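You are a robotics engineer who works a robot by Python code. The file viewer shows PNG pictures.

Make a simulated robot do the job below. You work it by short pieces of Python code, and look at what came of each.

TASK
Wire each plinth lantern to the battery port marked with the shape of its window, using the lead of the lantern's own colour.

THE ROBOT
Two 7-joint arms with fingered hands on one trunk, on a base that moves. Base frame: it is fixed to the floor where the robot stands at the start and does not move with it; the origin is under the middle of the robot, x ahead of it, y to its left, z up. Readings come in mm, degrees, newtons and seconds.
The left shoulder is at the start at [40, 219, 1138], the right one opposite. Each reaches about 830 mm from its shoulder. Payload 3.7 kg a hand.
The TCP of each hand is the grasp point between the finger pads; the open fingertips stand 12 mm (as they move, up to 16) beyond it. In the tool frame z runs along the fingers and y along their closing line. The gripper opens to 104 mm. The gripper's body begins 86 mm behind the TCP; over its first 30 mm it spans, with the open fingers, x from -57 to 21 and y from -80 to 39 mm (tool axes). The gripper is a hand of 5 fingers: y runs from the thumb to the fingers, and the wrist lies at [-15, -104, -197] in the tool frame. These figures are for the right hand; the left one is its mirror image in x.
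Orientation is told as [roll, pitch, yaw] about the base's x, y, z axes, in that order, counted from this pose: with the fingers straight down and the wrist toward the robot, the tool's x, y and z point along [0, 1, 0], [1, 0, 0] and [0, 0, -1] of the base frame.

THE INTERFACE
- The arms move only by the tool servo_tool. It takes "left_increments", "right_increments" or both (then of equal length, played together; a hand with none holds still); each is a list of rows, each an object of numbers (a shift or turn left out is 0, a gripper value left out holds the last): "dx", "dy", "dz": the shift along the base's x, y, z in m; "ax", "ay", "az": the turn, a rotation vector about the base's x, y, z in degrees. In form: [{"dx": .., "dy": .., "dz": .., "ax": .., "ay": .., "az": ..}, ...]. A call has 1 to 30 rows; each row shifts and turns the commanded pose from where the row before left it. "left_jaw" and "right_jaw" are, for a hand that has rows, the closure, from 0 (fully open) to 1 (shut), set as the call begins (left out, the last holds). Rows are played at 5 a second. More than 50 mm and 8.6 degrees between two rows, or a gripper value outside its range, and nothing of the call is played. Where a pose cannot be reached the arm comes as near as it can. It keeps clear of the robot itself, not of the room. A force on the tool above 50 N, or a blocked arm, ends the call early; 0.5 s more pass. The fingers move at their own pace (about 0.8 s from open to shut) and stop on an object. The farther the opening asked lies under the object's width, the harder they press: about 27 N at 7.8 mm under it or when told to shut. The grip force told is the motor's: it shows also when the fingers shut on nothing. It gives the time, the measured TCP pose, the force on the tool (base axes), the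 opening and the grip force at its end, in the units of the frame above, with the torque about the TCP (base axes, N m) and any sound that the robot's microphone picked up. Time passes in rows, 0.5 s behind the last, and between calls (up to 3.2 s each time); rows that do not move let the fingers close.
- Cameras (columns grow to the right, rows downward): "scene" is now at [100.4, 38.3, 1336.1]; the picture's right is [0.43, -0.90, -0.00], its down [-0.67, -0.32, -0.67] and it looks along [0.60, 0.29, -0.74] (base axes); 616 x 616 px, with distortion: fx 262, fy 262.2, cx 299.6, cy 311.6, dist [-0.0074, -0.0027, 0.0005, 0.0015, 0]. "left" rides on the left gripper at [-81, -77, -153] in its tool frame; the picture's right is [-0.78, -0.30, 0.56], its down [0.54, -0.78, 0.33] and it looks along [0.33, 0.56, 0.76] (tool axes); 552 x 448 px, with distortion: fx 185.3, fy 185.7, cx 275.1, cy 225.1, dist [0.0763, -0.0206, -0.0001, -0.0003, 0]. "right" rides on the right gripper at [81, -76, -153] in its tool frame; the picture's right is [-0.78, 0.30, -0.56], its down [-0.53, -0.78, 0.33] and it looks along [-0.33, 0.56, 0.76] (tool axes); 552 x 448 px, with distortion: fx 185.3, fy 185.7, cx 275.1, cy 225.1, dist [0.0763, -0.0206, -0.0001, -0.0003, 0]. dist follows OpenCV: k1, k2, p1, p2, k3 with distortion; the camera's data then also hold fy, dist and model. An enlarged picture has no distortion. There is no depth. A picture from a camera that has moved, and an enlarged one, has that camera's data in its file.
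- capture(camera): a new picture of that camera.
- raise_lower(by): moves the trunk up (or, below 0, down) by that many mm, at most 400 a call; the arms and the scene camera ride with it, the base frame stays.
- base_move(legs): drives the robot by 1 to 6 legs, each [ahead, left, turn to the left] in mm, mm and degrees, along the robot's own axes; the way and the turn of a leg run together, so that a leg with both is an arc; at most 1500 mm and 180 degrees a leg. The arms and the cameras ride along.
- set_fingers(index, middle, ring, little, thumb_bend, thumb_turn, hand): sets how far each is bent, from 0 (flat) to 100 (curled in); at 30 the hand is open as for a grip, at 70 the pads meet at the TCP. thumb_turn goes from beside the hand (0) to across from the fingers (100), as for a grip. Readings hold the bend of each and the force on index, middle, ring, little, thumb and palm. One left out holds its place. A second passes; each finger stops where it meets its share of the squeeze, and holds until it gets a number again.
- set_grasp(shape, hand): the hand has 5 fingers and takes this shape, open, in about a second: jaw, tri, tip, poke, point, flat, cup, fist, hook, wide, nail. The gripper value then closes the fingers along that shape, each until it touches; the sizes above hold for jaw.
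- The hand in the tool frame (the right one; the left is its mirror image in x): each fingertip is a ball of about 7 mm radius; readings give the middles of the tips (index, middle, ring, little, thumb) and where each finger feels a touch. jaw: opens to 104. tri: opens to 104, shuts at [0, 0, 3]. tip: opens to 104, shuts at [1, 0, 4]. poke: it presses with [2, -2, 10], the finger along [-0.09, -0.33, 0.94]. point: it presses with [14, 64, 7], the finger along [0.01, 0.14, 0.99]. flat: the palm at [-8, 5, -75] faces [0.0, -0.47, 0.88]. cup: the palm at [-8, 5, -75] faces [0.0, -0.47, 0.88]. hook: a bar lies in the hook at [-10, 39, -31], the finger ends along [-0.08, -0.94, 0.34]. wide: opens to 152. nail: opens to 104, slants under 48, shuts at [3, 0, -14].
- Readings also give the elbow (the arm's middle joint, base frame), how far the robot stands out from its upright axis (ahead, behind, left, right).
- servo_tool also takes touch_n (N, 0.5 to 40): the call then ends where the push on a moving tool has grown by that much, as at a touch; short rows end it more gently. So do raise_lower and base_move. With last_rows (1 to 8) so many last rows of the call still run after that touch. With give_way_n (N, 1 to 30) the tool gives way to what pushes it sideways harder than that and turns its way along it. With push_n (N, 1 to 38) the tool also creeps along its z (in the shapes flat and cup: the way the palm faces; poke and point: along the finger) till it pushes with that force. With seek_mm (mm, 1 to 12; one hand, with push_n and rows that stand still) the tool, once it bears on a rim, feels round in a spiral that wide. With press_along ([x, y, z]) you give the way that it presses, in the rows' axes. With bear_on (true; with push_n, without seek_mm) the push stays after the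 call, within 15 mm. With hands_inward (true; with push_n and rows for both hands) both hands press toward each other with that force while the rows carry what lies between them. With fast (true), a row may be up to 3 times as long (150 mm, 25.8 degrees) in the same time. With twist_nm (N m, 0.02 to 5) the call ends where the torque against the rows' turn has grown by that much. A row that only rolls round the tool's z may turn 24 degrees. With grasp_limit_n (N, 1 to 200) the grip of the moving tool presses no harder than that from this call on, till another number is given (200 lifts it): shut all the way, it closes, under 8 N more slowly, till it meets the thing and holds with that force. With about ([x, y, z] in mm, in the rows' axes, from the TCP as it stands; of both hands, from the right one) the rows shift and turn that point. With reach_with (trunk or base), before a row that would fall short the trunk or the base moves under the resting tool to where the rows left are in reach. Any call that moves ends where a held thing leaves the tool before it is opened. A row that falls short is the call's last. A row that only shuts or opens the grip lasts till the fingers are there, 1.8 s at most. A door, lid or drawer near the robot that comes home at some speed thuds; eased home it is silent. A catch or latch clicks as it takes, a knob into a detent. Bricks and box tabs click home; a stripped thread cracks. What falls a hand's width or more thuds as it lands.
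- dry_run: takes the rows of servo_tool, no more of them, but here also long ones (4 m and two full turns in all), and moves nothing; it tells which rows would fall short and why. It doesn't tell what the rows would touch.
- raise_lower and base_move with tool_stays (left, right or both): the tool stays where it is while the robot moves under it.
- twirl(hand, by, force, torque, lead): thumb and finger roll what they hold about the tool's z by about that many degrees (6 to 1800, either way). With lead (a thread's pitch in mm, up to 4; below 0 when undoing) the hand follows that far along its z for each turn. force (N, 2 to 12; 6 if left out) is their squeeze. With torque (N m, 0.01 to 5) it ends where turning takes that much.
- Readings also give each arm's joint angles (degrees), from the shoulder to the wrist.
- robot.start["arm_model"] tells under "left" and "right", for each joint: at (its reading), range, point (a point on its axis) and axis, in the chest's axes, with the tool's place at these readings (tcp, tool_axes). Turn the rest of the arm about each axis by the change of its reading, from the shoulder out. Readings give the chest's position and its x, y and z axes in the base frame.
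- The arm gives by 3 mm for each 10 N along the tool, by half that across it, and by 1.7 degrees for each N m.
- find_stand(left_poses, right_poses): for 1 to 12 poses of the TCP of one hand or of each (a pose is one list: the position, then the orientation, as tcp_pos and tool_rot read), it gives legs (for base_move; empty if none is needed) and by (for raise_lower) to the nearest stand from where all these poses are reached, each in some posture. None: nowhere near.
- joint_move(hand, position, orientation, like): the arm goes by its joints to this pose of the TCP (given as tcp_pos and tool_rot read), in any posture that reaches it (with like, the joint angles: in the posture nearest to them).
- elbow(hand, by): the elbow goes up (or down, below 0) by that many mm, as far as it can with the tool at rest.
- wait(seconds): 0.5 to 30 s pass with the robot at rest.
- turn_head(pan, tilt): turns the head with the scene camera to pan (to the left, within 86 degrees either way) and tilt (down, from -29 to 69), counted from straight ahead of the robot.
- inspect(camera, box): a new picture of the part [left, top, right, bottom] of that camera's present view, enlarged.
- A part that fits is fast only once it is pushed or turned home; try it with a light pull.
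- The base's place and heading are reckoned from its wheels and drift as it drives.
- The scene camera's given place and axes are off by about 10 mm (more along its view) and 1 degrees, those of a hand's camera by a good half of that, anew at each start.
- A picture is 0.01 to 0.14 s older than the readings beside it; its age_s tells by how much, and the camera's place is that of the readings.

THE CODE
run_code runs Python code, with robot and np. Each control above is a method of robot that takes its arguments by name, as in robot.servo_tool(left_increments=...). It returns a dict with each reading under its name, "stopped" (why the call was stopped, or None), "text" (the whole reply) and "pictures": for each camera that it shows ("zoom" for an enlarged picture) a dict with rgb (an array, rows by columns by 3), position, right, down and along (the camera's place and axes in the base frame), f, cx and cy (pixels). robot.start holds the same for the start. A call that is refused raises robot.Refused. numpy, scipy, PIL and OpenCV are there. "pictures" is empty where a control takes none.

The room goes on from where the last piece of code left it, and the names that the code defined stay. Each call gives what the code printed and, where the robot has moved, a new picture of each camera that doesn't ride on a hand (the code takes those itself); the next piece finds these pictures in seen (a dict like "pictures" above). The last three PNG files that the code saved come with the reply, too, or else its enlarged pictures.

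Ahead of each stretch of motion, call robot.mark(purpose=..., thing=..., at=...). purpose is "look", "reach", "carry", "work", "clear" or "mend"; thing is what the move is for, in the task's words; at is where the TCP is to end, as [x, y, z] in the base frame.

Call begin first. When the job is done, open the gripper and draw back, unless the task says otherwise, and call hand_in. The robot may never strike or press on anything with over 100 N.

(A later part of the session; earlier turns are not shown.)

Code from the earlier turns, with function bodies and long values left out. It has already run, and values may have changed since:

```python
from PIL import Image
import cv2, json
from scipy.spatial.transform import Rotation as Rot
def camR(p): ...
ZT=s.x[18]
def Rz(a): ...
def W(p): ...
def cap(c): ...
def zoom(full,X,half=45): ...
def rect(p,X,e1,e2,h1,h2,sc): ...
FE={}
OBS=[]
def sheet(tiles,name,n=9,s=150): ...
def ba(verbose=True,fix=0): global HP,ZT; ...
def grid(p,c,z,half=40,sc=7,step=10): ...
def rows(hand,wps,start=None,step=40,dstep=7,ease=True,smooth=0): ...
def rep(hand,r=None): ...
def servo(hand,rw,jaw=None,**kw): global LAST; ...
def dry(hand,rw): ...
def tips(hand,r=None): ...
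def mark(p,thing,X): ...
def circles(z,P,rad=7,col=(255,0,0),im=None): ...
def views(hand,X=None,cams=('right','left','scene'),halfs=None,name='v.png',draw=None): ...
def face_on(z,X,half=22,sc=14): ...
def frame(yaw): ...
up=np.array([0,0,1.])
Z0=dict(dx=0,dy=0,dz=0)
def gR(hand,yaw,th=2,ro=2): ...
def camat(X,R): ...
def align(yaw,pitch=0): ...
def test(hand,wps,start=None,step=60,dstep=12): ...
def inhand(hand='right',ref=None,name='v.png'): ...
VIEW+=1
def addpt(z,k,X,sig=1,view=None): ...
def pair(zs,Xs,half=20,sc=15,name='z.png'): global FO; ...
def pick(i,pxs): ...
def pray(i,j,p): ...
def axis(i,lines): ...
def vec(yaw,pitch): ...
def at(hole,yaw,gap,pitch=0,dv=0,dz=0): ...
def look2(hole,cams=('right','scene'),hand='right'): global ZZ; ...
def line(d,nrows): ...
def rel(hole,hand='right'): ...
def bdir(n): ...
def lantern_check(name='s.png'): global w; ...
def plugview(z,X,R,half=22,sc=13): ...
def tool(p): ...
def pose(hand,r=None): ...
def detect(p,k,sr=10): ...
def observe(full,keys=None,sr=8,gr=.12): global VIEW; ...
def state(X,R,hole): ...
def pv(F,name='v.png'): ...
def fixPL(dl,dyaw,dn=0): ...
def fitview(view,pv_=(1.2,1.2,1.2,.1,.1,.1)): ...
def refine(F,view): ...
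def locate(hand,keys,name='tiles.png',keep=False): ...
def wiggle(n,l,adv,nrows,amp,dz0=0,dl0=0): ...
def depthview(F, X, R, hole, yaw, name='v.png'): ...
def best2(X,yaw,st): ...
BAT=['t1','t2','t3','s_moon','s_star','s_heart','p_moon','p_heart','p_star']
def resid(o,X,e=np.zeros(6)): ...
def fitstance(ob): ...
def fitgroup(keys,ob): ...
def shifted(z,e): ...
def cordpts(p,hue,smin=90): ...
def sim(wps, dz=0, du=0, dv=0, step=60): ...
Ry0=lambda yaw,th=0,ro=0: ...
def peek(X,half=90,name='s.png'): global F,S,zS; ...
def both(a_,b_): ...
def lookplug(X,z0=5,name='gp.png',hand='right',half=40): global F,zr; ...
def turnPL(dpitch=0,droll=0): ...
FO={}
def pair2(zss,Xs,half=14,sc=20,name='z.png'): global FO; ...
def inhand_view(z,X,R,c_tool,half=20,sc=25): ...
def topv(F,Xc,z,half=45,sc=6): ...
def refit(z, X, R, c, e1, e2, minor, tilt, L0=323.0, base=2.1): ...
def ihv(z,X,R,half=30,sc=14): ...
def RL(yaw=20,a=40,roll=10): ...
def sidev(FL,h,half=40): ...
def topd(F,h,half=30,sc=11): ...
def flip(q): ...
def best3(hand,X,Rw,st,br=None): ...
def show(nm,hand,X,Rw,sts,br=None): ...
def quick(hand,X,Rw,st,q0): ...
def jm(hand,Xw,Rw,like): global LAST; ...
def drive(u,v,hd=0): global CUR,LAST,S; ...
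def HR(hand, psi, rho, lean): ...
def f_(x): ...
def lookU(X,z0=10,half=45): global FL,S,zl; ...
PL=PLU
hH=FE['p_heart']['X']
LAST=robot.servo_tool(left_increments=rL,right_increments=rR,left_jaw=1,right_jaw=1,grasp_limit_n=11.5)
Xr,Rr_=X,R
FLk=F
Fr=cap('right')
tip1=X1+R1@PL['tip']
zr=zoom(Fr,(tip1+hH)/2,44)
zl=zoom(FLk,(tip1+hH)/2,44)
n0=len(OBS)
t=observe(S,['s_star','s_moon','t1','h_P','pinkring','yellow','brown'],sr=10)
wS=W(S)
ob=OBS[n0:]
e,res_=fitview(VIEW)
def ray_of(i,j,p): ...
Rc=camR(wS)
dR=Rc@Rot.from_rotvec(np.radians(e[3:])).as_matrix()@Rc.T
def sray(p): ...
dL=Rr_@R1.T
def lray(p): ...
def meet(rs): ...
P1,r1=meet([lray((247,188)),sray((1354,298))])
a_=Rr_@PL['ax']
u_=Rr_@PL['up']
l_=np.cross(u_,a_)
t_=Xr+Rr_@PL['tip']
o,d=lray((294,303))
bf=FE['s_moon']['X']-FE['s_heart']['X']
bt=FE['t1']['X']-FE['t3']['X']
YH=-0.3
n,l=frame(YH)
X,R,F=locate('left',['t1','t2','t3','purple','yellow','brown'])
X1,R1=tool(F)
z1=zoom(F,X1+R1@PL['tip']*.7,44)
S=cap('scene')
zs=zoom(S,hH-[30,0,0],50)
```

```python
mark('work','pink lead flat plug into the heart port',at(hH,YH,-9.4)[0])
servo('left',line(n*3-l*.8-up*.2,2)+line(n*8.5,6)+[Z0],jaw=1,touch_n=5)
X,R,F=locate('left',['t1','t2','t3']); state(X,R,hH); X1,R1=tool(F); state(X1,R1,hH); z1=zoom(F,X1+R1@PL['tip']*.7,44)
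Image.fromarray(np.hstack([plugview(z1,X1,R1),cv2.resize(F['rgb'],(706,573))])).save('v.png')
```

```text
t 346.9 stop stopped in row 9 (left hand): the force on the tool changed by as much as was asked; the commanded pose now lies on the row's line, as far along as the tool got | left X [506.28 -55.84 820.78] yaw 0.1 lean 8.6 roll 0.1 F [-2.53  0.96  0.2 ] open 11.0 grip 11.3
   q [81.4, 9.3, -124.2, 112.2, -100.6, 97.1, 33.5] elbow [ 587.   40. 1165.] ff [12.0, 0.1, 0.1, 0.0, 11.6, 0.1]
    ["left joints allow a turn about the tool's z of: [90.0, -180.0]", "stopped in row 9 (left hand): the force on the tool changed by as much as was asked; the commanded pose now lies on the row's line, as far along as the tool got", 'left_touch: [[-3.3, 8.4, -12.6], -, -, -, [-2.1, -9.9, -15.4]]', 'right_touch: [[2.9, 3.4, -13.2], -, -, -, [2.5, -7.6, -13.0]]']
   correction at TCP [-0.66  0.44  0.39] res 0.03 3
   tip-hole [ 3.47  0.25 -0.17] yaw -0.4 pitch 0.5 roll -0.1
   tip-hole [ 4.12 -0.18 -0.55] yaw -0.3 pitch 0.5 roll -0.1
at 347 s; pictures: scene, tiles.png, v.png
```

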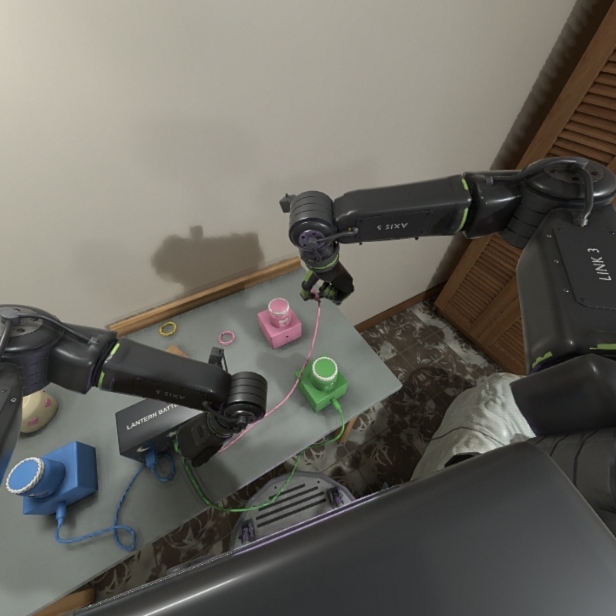

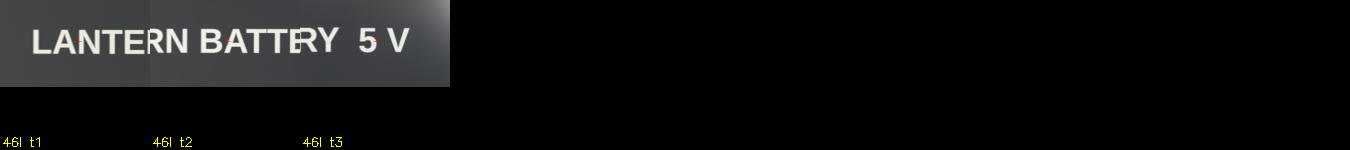

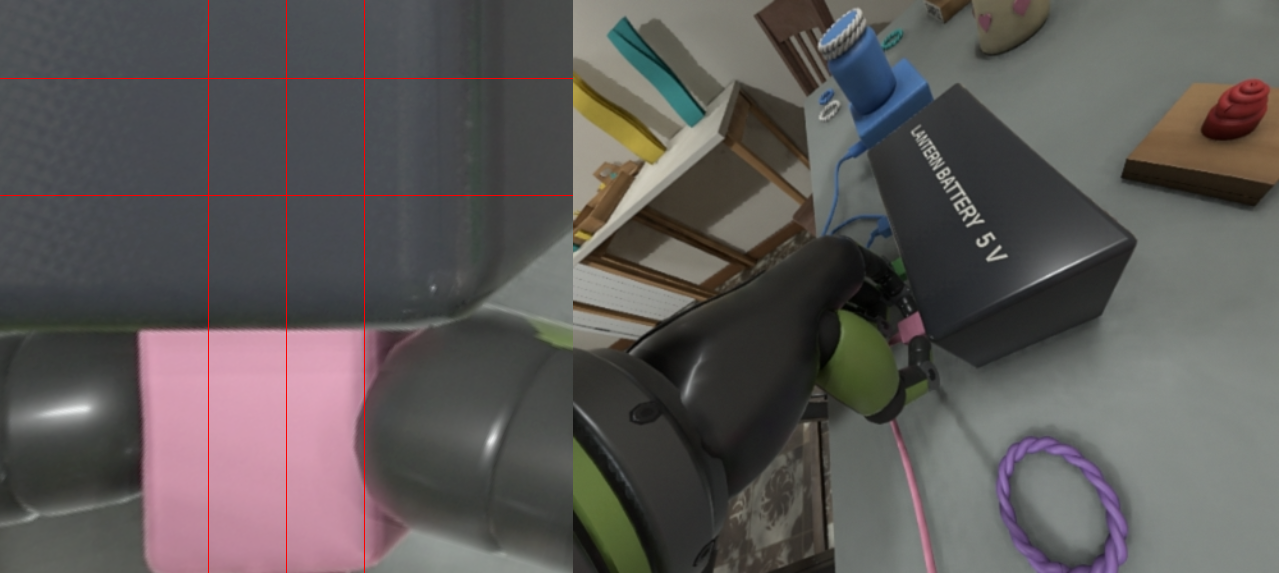

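```python
servo('left',wiggle(n,l,13,12,.5)+[Z0],jaw=1,touch_n=14,grasp_limit_n=21)
X,R,F=locate('left',['t1','t2','t3']); state(X,R,hH); X1,R1=tool(F); state(X1,R1,hH); z1=zoom(F,X1+R1@PL['tip']*.4,50)
Image.fromarray(np.hstack([plugview(z1,X1,R1,half=30,sc=10),cv2.resize(F['rgb'],(740,601))])).save('v.png'); print(LAST['right_grasp_force'])
```

```text
t 349.9 stop None | left X [516.28 -55.7  820.43] yaw 0.0 lean 8.4 roll 0.2 F [-9.17  0.99  0.8 ] open 10.1 grip 21.0
   q [81.8, 9.8, -124.3, 110.5, -100.7, 96.6, 31.0] elbow [ 588.   43. 1165.] ff [21.6, 0.0, 0.0, 0.1, 23.4, 0.1]
    ["left joints allow a turn about the tool's z of: [90.0, -180.0]", 'left_touch: [[-2.0, 7.4, -13.1], -, -, -, [-0.4, -9.7, -15.1]]', 'right_touch: [[3.1, 4.6, -12.8], -, -, -, [3.2, -8.6, -13.3]]']
   correction at TCP [-4.49  1.54 -0.4 ] res 1.5 3
   tip-hole [ 9.64  0.99 -1.39] yaw -1.4 pitch 0.3 roll 0.1
   tip-hole [14.14 -0.11 -0.96] yaw -0.4 pitch 0.3 roll 0.0
11.2
at 350 s; pictures: scene, tiles.png, v.png
```

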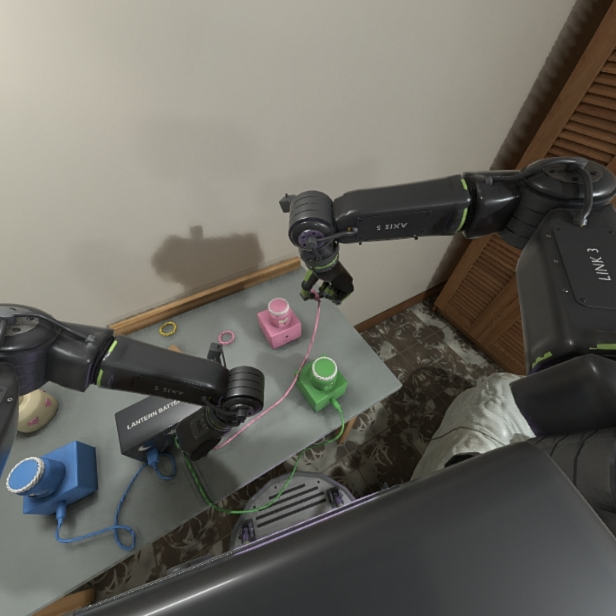

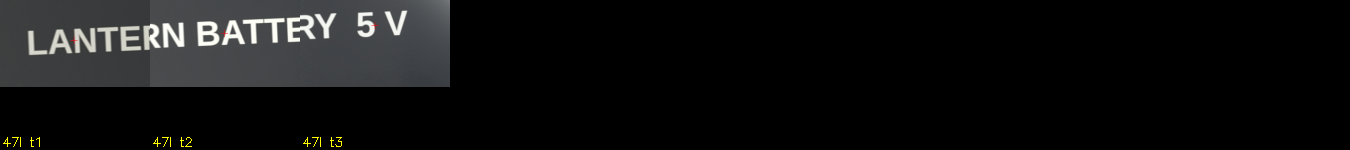

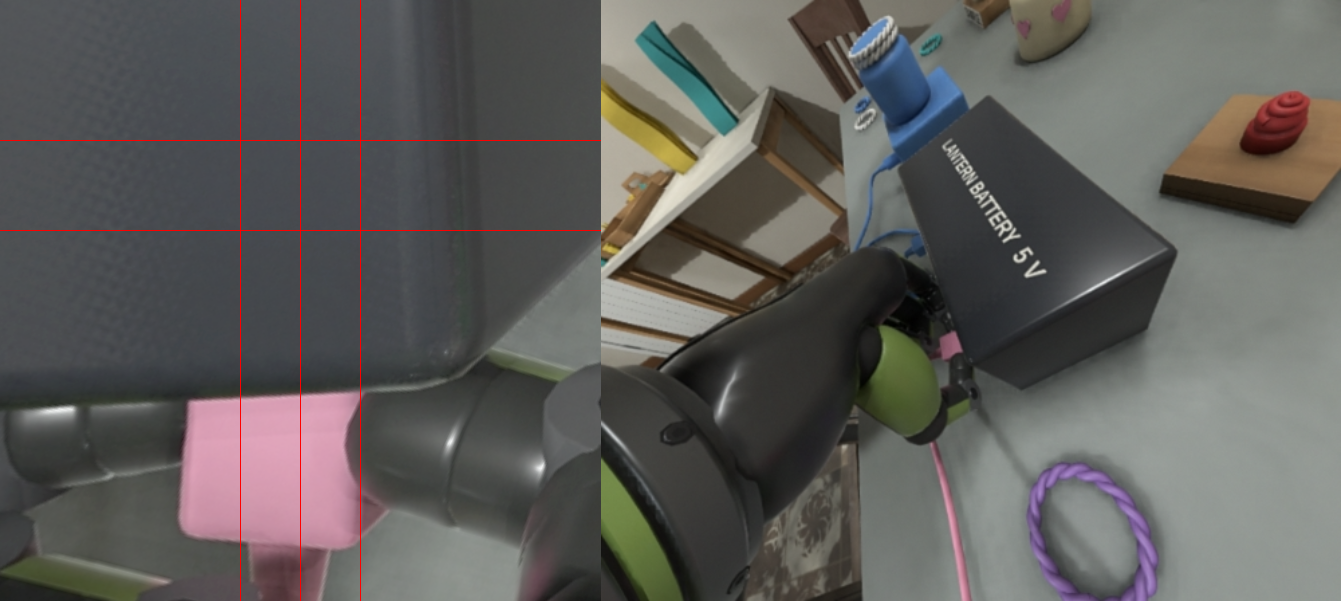

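```python
n0=len(OBS); t=observe(F,['t1','t2','t3'],sr=12); sheet(t,'tiles.png'); fitgroup(BAT,OBS[n0:]); del OBS[n0:]
hH=FE['p_heart']['X']; bf=FE['s_moon']['X']-FE['s_heart']['X']; YH=float(np.degrees(np.arctan2(-bf[0],bf[1])))-0.1; print(hH,YH)
X1,R1=tool(F); state(X1,R1,hH); n,l=frame(YH)
def topd2(F,h,z=0,half=30,sc=12):
    zt=zoom(F,h-n*22,50); im=rect(zt,h-n*25+up*z,-l,-n,half,25,sc).copy(); im=(255*(im/255.)**.75).astype(np.uint8); H_,W_=im.shape[:2]
    for d in range(0,55,5):
        y=H_//2+(d-25)*sc; cv2.line(im,(0,y),(W_,y),(255,0,0),1); cv2.putText(im,str(d),(2,y-2),0,.5,(255,255,0),1)
    for s_ in (-8.5,0,8.5): cv2.line(im,(int(W_//2+s_*sc),0),(int(W_//2+s_*sc),H_),(255,0,0),1)
    return im
Image.fromarray(np.hstack([topd2(F,hH,5),topd2(F,hH,50.5)])).save('z.png'); print(LAST['left_fingertips'],LAST['left_moment'])
```

```text
moved by [ 3.41 -1.26  2.63] res 0.13
[533.95 -58.65 832.39] 2.3384918410778157
   tip-hole [ 8.21  1.8  -0.96] yaw -0.4 pitch 0.3 roll 0.0
[[-3.2, 12.4, -13.4], [9.2, -3.4, -58.3], [25.7, -4.5, -66.1], [36.4, -4.8, -71.3], [0.6, -14.2, -14.8]] [0.03, -0.13, 0.0]
at 350 s; pictures: tiles.png, z.png
```

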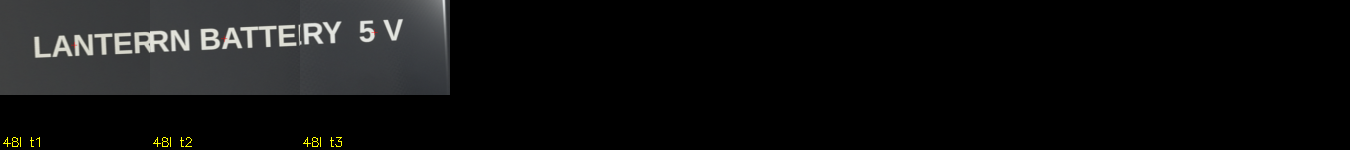

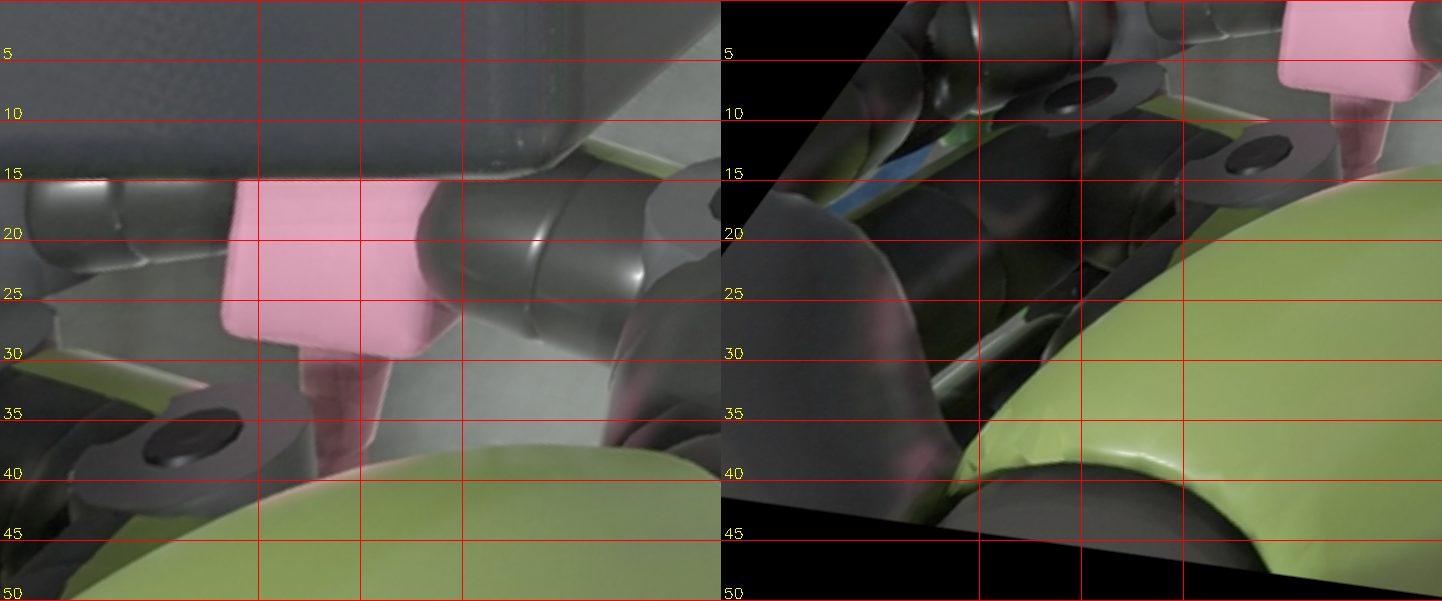

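```python
X,R=tool(F); pin=X+R@np.array([-2,-1,-14.5]); R2=Rz(6.5)@R; X2=pin-n*3.5-l*2.6+up*.5-R2@np.array([-2,-1,-14.5])
servo('left',rows('left',[(X2,R2)],step=2,dstep=2,ease=False)+[Z0],jaw=1)
F=cap('left'); n0=len(OBS); t=observe(F,['t1','t2','t3'],sr=12); fitgroup(BAT,OBS[n0:]); del OBS[n0:]
hH=FE['p_heart']['X']; bf=FE['s_moon']['X']-FE['s_heart']['X']; YH=float(np.degrees(np.arctan2(-bf[0],bf[1])))-0.1; print(hH,YH); n,l=frame(YH)
Image.fromarray(topd2(F,hH,5)).save('z.png'); print(LAST['left_fingertips'],LAST['left_moment'])
```

```text
t 351.0 stop None | left X [516.07 -58.88 820.02] yaw 6.2 lean 8.7 roll 0.3 F [-3.6   0.27  0.  ] open 10.0 grip 21.3
   q [80.9, 9.8, -122.5, 108.2, -97.6, 97.1, 34.4] elbow [ 589.   43. 1161.] ff [22.2, 0.0, 0.0, 0.0, 24.9, 0.0]
    ["left joints allow a turn about the tool's z of: [100.0, -170.0]", 'left_touch: [[-3.6, 8.3, -13.0], -, -, -, [-2.2, -10.3, -14.9]]', 'right_touch: [[3.4, 3.9, -12.6], -, -, -, [2.3, -7.3, -13.5]]']
moved by [ 0.79 -1.65 -0.08] res 0.17
[534.66 -60.28 832.39] 2.2558064817116765
[[-3.2, 12.4, -13.4], [9.2, -3.4, -58.3], [25.7, -4.5, -66.1], [36.4, -4.8, -71.3], [-1.3, -14.6, -15.7]] [0.01, -0.04, -0.04]
at 351 s; pictures: scene, z.png
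```

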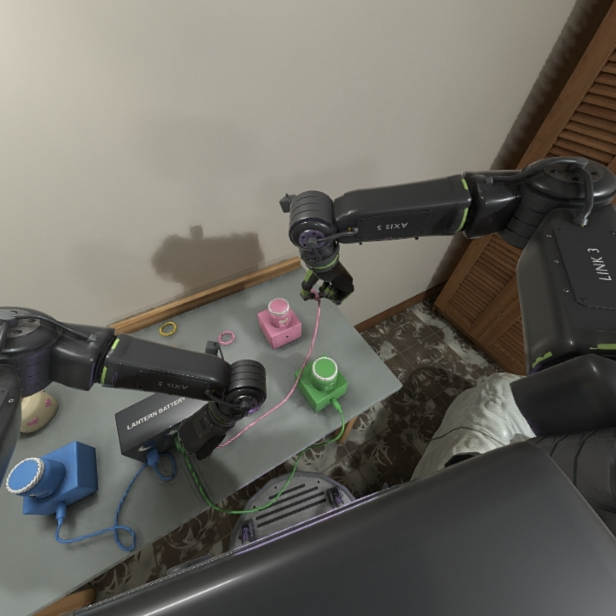

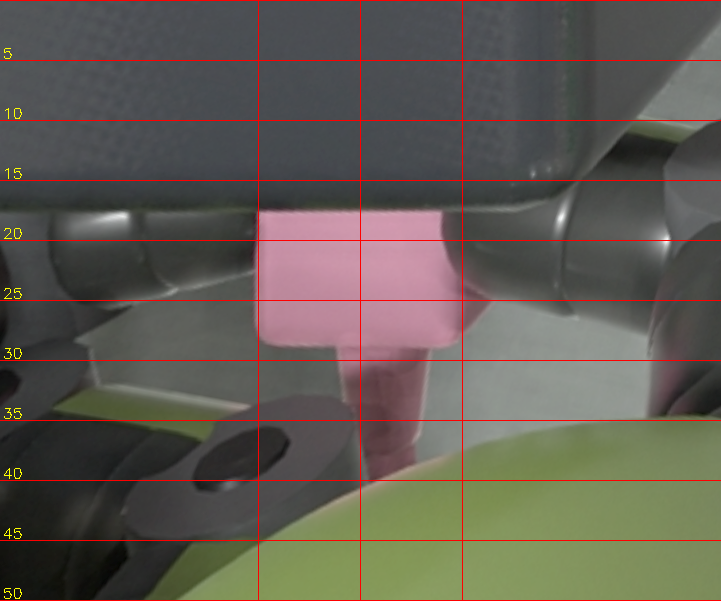

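```python
servo('left',line(n*10.5-l*.6,2)+[Z0]*2,jaw=1)
F=cap('left'); n0=len(OBS); t=observe(F,['t1','t2','t3'],sr=12); fitgroup(BAT,OBS[n0:]); del OBS[n0:]
hH=FE['p_heart']['X']; bf=FE['s_moon']['X']-FE['s_heart']['X']; YH=float(np.degrees(np.arctan2(-bf[0],bf[1])))-0.1; print(hH,YH); n,l=frame(YH)
Image.fromarray(topd2(F,hH,5)).save('z.png'); print(LAST['left_fingertips'],LAST['left_moment'])
```

```text
t 351.9 stop None | left X [524.2  -61.12 818.54] yaw 6.2 lean 8.5 roll 0.3 F [-9.84 -1.95 -0.7 ] open 10.2 grip 20.8
   q [81.2, 10.2, -122.4, 106.9, -97.6, 96.8, 32.5] elbow [ 586.   45. 1162.] ff [21.6, 0.0, 0.0, 0.1, 25.1, 0.0]
    ["left joints allow a turn about the tool's z of: [100.0, -170.0]", 'left_mean force: [-7.63, -4.59, -0.27]', 'left_touch: [[-3.0, 7.4, -14.4], -, -, -, [-1.1, -9.8, -13.9]]', 'right_mean force: [-0.13, -0.17, 0.01]', 'right_touch: [[3.2, 3.8, -13.6], -, -, -, [3.0, -7.9, -14.2]]']
moved by [ 3.73 -3.92  2.12] res 0.66
[540.44 -64.64 832.39] 4.376893407338231
[[-3.2, 12.4, -13.4], [9.2, -3.4, -58.3], [25.7, -4.5, -66.1], [36.4, -4.8, -71.3], [-1.3, -14.6, -15.7]] [0.07, -0.13, -0.02]
at 352 s; pictures: scene, z.png
```

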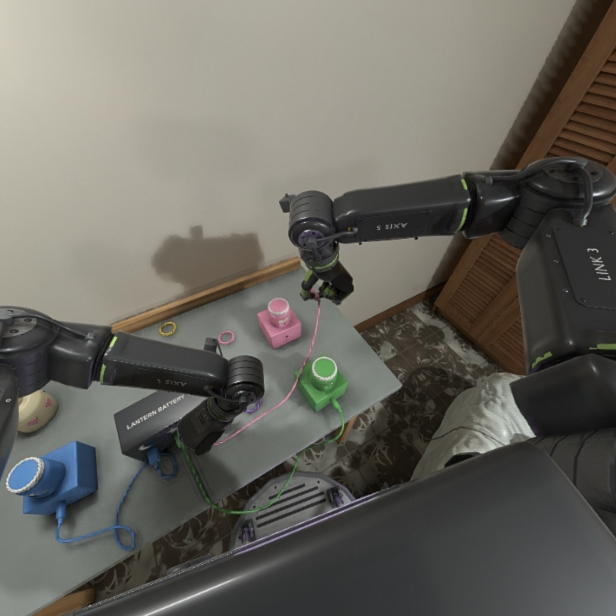

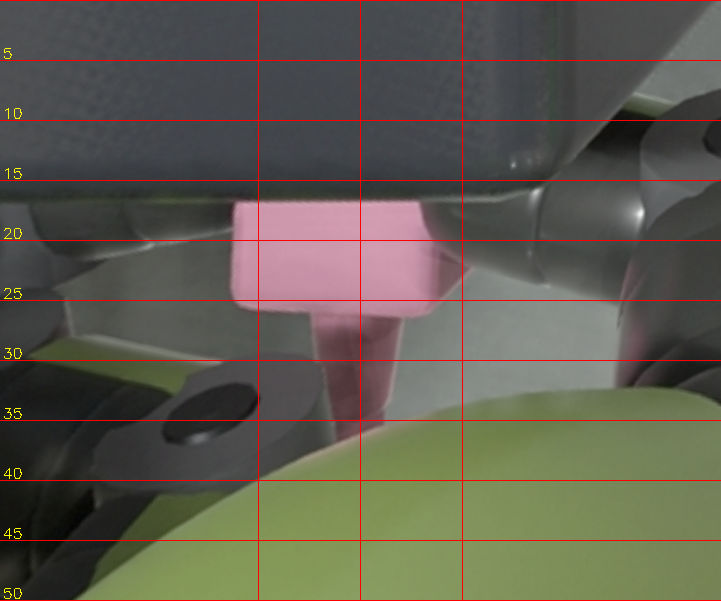

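```python
X,R=tool(F); pin=X+R@np.array([-2,-1,-14.5]); R2=Rz(2.5)@R; X2=pin-n*6-l*1.2+up*1-R2@np.array([-2,-1,-14.5])
servo('left',rows('left',[(X2,R2)],step=3.5,dstep=2,ease=False)+[Z0]+line(n*14.5-l*1,1)+[Z0]*2,jaw=1,grasp_limit_n=24)
F=cap('left'); n0=len(OBS); t=observe(F,['t1','t2','t3'],sr=12); fitgroup(BAT,OBS[n0:]); del OBS[n0:]
hH=FE['p_heart']['X']; bf=FE['s_moon']['X']-FE['s_heart']['X']; YH=float(np.degrees(np.arctan2(-bf[0],bf[1])))-0.1; print(hH,YH); n,l=frame(YH)
Image.fromarray(topd2(F,hH,5)).save('z.png'); print(LAST['left_fingertips'],LAST['left_moment'])
```

```text
t 353.5 stop None | left X [533.38 -62.33 820.47] yaw 8.8 lean 8.3 roll 0.4 F [-7.98 -3.64 -2.3 ] open 9.7 grip 24.2
   q [81.2, 10.6, -121.6, 104.3, -96.2, 96.9, 31.6] elbow [ 587.   46. 1161.] ff [23.1, 0.1, 0.1, 0.0, 28.0, 0.1]
    ["left joints allow a turn about the tool's z of: [100.0, -170.0]", 'heard: snap', 'left_mean force: [-7.06, -5.26, -1.83]', 'left_touch: [[-2.7, 7.2, -13.0], -, -, -, [-2.4, -9.9, -14.1]]', 'right_mean force: [0.2, 0.13, -0.37]', 'right_touch: [[3.3, 4.4, -13.1], -, -, -, [2.1, -7.8, -13.9]]']
moved by [7.74 3.87 0.  ] res 0.0
[548.18 -60.77 832.39] 4.376893407338344
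[[-4.3, 11.5, -12.8], [9.2, -3.4, -58.3], [25.7, -4.5, -66.1], [36.4, -4.8, -71.3], [-1.9, -15.1, -15.2]] [0.1, -0.05, -0.02]
at 354 s; pictures: scene, z.png
```

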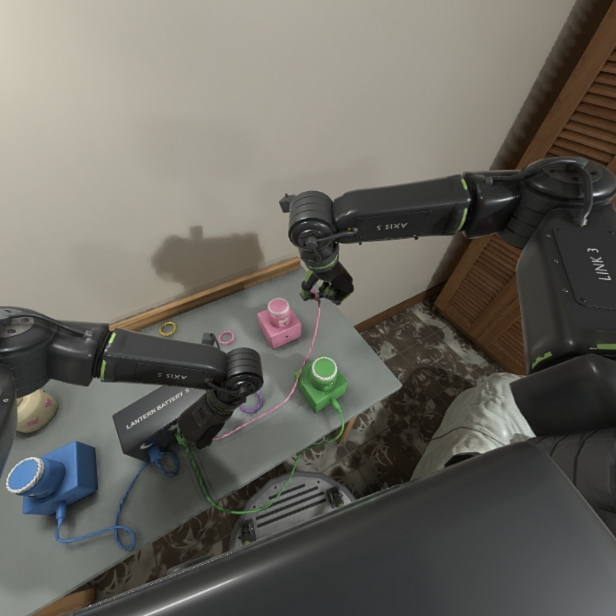

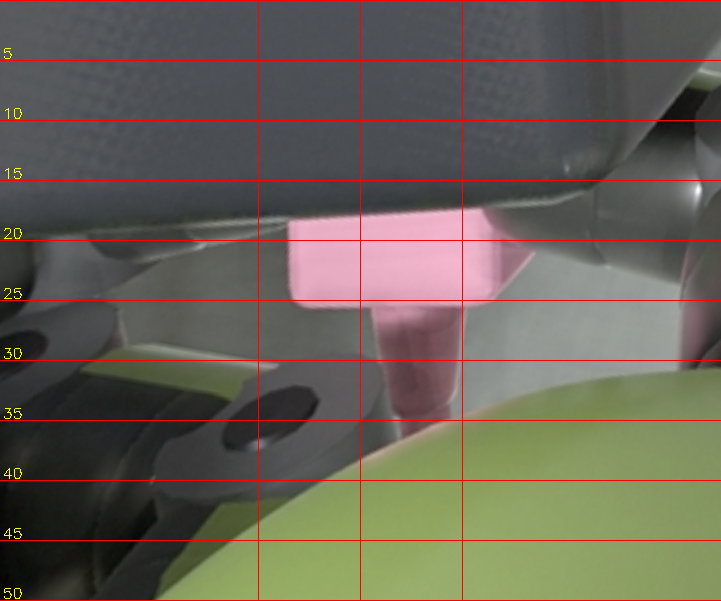

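```python
n,l=frame(7.5); TVa=topd2(F,hH,5)
servo('left',line(-n*10.5-l*1,5)+[Z0]*2,jaw=1,grasp_limit_n=17)
F=cap('left'); Image.fromarray(np.hstack([TVa,topd2(F,hH,5)])).save('z.png')
```

```text
t 355.1 stop None | left X [529.33 -63.12 821.92] yaw 8.8 lean 8.6 roll 0.4 F [ 7.61 -1.83 -3.  ] open 9.4 grip 16.8
   q [81.0, 10.0, -121.3, 105.1, -96.2, 97.4, 33.2] elbow [ 586.   41. 1162.] ff [17.1, 0.1, 0.0, 0.0, 18.7, 0.1]
    ["left joints allow a turn about the tool's z of: [100.0, -170.0]", 'left_mean force: [6.41, 0.62, -2.47]', 'left_touch: [[-4.1, 6.7, -13.3], -, -, -, [-4.8, -11.3, -13.4]]', 'right_mean force: [-0.09, 0.18, -0.5]', 'right_touch: [[3.2, 4.6, -12.9], -, -, -, [2.5, -8.3, -13.9]]']
at 355 s; pictures: scene, z.png
```

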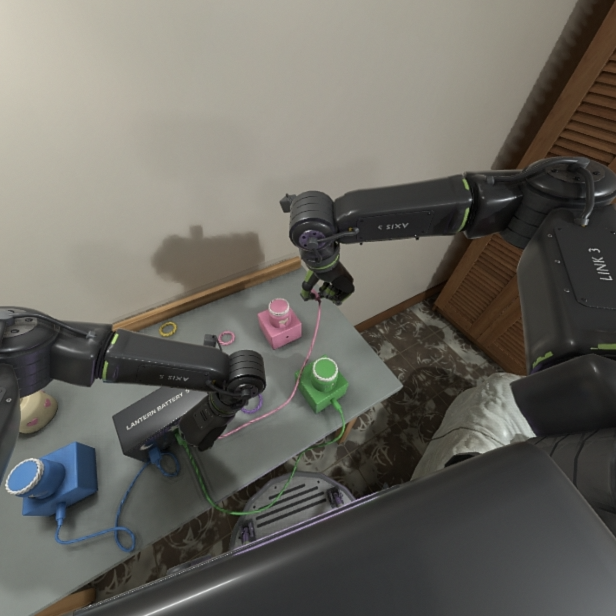

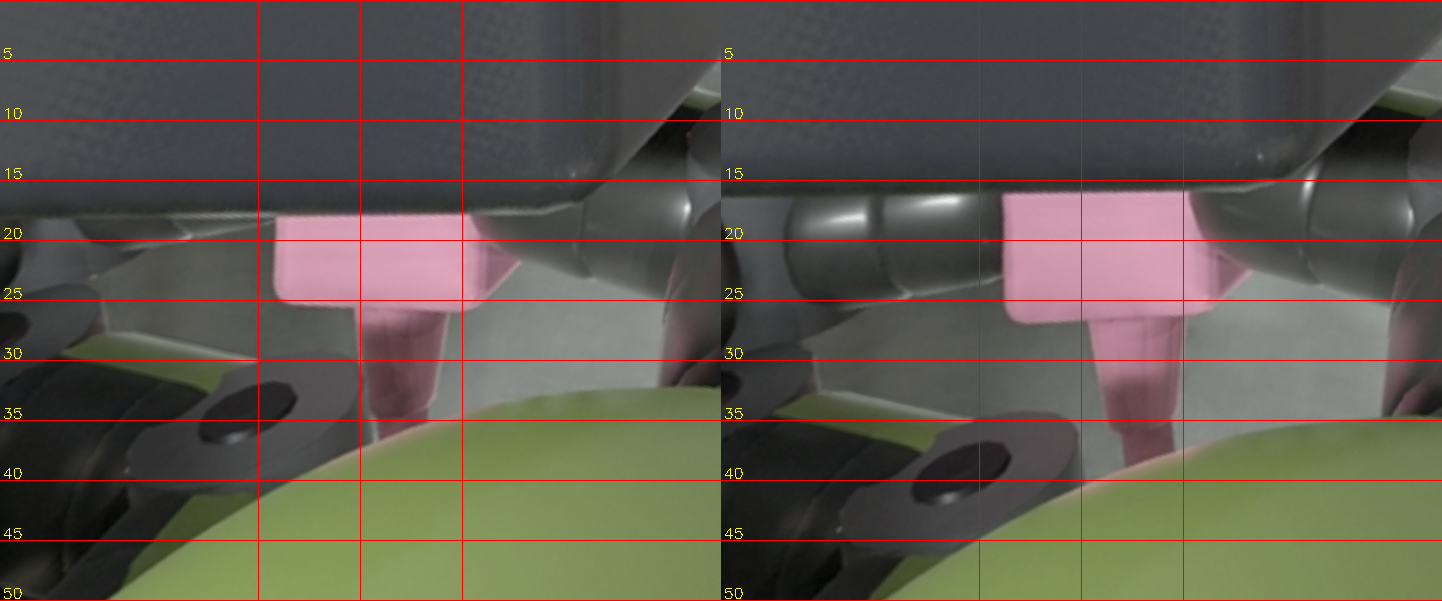

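```python
Xq,Rq,Fr=locate('right',['h_P','pinkring','purple']); S=cap('scene')
zp=zoom(Fr,[680,-317,862],75); zg=zoom(S,[590,-320,862],70)
Image.fromarray(np.hstack([grid(zp,(680,-317),ZT+62,60,7),grid(zg,(585,-320),ZT+62,140,3)])).save('z.png')
hP=FE['h_P']['X']; print(hP,W(Fr)['position'])
```

```text
correction at TCP [-0.16  0.45 -0.01] res 0.11 2
[ 638.86 -317.2   832.42] [ 672.06 -353.33 1165.61]
at 355 s; pictures: tiles.png, z.png
```

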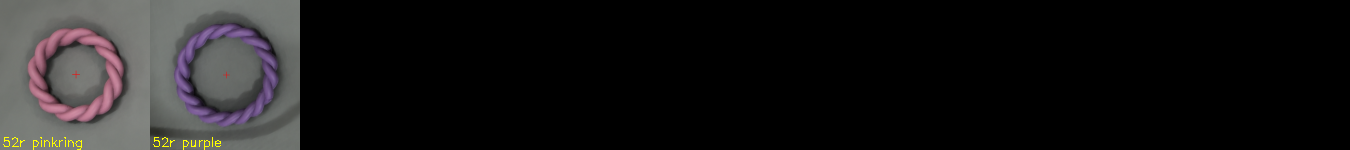

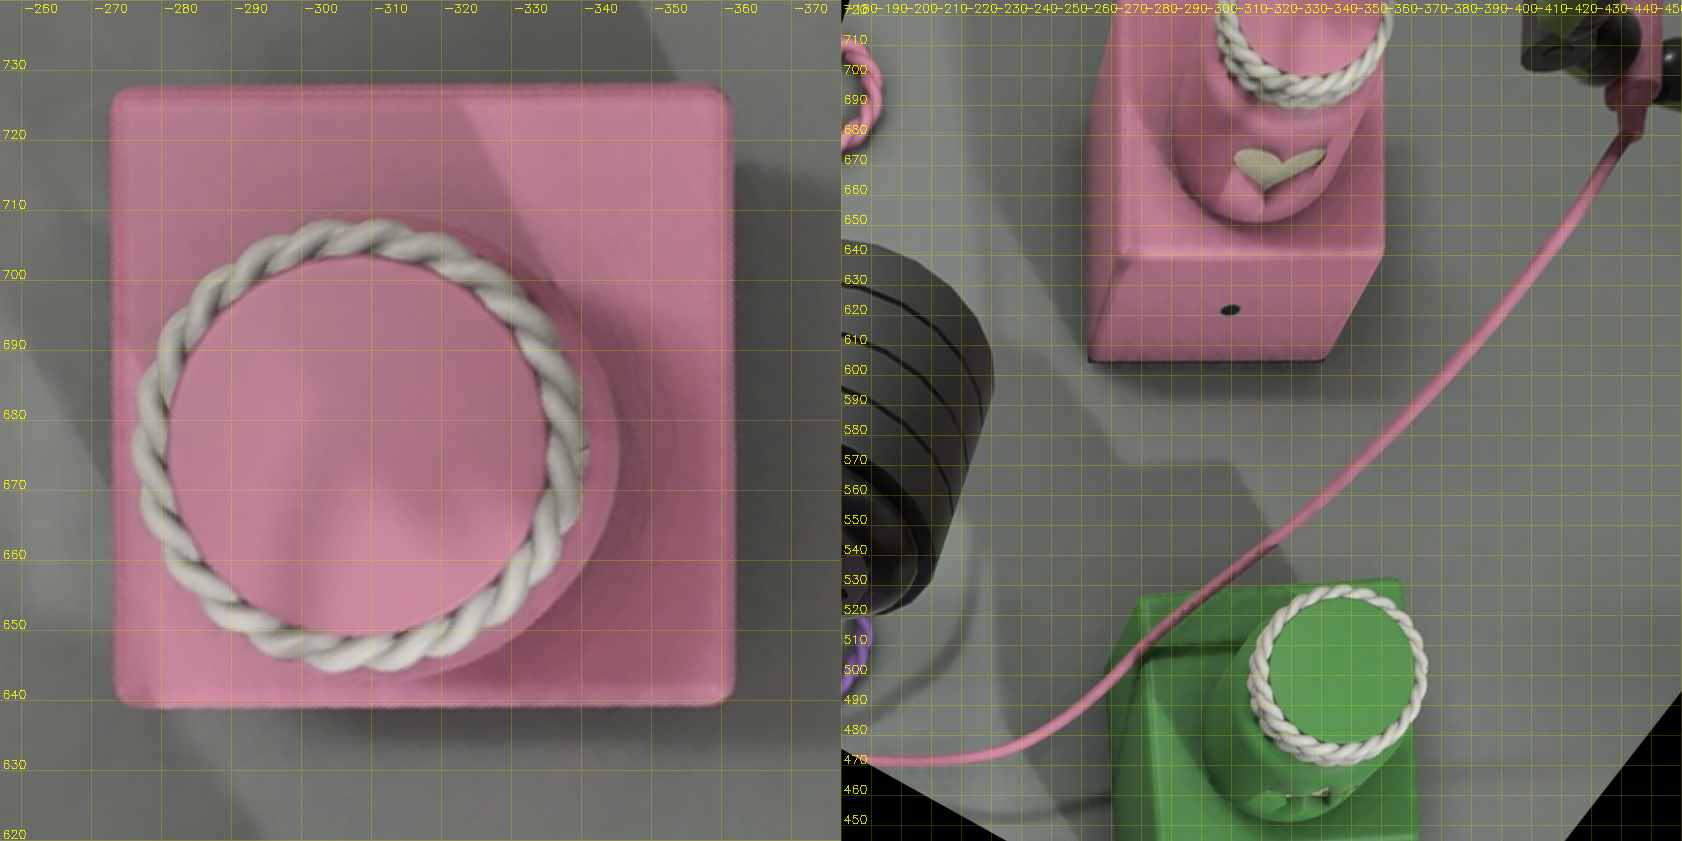

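```python
import inspect as _i
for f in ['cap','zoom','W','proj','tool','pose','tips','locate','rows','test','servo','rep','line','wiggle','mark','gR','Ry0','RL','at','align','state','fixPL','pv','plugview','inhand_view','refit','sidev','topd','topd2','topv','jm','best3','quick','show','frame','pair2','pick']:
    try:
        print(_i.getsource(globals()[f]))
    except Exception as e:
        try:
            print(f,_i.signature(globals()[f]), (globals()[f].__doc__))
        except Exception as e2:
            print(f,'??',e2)
```

```text
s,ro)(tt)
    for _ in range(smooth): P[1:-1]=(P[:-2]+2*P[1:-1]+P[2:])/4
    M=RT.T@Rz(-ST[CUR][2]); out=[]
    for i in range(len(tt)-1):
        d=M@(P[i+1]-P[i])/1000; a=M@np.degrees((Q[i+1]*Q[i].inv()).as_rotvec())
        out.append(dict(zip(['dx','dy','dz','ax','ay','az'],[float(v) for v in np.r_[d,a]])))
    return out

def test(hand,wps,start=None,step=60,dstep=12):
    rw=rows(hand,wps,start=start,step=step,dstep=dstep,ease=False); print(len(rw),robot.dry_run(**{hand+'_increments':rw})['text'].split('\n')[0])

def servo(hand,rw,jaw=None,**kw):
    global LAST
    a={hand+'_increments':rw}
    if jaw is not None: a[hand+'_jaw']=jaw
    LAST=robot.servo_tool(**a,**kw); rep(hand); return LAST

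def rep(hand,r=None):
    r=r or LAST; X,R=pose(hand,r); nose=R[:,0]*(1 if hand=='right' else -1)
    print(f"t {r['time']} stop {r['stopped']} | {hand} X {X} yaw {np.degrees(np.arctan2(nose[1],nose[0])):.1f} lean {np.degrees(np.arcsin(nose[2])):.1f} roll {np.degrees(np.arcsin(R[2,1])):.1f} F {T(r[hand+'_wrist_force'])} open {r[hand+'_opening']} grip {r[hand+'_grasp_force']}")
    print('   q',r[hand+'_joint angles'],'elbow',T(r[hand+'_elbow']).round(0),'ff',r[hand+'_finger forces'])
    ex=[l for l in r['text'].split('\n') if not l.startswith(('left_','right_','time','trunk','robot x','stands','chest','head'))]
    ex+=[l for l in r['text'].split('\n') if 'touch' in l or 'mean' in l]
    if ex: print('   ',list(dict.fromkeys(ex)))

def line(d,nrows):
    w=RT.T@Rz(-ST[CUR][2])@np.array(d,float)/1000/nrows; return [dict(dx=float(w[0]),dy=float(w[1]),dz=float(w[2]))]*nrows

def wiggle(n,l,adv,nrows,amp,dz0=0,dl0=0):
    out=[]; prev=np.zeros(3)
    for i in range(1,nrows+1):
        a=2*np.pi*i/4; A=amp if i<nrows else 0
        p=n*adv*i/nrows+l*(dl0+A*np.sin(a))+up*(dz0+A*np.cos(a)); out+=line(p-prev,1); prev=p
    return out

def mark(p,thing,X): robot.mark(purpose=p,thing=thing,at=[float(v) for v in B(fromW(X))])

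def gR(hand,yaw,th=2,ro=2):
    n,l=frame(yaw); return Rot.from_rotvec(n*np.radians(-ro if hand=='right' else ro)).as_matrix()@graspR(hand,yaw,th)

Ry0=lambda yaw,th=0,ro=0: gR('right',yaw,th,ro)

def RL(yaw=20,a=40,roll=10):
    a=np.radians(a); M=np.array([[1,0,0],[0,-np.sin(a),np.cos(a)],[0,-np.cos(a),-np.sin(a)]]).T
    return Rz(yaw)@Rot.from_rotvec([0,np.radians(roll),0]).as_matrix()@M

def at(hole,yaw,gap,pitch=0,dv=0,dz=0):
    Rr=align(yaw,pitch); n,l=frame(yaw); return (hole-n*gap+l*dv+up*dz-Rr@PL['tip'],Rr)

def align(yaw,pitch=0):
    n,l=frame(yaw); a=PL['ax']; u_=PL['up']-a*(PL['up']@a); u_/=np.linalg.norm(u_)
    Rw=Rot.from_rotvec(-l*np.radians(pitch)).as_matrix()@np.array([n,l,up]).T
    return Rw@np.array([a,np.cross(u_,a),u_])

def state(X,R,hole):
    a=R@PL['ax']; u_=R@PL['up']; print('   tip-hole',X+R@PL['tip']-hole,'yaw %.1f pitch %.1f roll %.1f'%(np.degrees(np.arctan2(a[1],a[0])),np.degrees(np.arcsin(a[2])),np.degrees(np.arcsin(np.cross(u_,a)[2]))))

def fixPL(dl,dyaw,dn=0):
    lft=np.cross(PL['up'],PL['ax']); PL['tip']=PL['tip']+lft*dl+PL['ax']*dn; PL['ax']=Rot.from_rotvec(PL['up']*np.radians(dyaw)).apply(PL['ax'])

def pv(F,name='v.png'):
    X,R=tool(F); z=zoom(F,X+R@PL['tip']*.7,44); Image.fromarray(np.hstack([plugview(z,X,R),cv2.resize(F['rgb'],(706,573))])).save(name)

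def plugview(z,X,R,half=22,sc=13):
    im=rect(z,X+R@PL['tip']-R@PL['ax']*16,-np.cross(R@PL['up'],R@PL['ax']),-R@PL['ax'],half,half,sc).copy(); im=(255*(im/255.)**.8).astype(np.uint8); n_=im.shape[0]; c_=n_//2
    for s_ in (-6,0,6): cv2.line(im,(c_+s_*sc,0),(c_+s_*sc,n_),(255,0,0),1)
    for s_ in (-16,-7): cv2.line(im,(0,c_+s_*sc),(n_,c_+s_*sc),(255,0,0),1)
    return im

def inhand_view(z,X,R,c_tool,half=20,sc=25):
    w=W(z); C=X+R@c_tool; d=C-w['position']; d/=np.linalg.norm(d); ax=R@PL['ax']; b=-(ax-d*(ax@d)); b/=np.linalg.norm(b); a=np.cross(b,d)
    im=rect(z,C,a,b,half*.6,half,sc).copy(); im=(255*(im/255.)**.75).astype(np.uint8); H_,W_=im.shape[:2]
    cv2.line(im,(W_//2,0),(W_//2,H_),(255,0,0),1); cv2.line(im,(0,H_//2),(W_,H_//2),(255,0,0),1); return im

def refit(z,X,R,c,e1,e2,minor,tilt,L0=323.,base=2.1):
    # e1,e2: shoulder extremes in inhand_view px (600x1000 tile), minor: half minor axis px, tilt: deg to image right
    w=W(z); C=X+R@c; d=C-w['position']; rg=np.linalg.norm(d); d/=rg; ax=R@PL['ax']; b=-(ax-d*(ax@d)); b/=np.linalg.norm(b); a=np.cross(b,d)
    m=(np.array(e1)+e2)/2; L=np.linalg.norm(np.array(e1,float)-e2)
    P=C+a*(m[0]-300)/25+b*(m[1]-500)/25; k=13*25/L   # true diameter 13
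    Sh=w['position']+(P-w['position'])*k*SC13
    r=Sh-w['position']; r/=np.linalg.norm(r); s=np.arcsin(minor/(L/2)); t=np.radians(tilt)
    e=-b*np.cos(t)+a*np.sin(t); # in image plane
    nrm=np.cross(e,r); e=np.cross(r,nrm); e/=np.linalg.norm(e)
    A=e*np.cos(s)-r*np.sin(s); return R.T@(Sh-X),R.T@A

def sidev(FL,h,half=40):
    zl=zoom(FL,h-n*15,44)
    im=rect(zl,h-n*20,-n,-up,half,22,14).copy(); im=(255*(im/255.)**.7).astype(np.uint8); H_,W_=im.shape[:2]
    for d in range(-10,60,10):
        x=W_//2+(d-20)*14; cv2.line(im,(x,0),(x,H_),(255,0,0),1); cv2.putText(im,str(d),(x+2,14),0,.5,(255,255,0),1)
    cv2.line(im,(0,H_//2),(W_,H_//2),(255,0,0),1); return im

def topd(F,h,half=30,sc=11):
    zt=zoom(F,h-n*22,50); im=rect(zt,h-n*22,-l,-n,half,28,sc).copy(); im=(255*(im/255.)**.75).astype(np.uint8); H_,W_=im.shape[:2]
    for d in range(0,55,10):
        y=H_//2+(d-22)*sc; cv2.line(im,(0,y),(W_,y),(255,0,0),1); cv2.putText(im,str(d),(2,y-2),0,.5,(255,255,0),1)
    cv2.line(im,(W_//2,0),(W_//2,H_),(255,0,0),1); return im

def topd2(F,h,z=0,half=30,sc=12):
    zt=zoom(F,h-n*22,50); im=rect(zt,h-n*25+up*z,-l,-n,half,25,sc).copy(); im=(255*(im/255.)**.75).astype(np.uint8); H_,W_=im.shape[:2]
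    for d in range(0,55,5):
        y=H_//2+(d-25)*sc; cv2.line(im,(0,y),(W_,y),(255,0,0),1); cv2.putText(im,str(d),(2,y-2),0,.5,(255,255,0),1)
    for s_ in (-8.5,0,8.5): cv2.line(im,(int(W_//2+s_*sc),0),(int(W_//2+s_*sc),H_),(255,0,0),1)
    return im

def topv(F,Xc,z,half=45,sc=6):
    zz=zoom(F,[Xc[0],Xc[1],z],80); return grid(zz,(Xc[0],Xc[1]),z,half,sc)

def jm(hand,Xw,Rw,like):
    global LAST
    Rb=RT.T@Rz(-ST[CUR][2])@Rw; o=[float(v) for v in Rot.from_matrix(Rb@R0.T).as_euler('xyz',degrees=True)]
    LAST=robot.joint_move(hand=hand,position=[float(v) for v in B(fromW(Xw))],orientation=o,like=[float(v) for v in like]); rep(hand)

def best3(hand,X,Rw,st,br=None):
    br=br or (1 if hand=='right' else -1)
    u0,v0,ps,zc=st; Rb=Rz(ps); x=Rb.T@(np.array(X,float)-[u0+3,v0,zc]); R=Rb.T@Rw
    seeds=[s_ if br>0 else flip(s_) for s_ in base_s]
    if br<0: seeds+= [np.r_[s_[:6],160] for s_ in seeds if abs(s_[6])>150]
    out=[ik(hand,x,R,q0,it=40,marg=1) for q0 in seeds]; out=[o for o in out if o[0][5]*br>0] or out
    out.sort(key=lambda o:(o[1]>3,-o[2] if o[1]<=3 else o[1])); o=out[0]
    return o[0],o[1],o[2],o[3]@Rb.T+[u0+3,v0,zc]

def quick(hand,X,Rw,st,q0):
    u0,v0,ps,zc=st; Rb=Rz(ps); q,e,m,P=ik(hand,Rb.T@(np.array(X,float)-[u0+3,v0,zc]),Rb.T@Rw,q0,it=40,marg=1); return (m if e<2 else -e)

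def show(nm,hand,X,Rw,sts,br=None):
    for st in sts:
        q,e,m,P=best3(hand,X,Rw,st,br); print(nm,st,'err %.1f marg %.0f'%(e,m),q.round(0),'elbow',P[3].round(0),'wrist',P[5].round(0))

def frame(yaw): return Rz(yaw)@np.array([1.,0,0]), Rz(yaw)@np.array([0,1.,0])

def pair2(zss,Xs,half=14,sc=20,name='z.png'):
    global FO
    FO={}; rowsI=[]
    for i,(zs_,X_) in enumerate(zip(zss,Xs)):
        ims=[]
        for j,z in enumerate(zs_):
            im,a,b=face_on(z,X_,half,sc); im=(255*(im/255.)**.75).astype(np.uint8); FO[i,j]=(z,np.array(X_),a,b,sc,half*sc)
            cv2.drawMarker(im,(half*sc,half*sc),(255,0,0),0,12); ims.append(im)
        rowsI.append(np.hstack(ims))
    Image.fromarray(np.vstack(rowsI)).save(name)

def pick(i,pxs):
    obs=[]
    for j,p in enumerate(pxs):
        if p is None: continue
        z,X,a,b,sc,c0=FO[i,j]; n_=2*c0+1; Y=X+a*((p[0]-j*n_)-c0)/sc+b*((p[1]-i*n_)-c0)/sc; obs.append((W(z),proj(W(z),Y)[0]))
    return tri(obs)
at 355 s; pictures: none, as the robot has not moved
```

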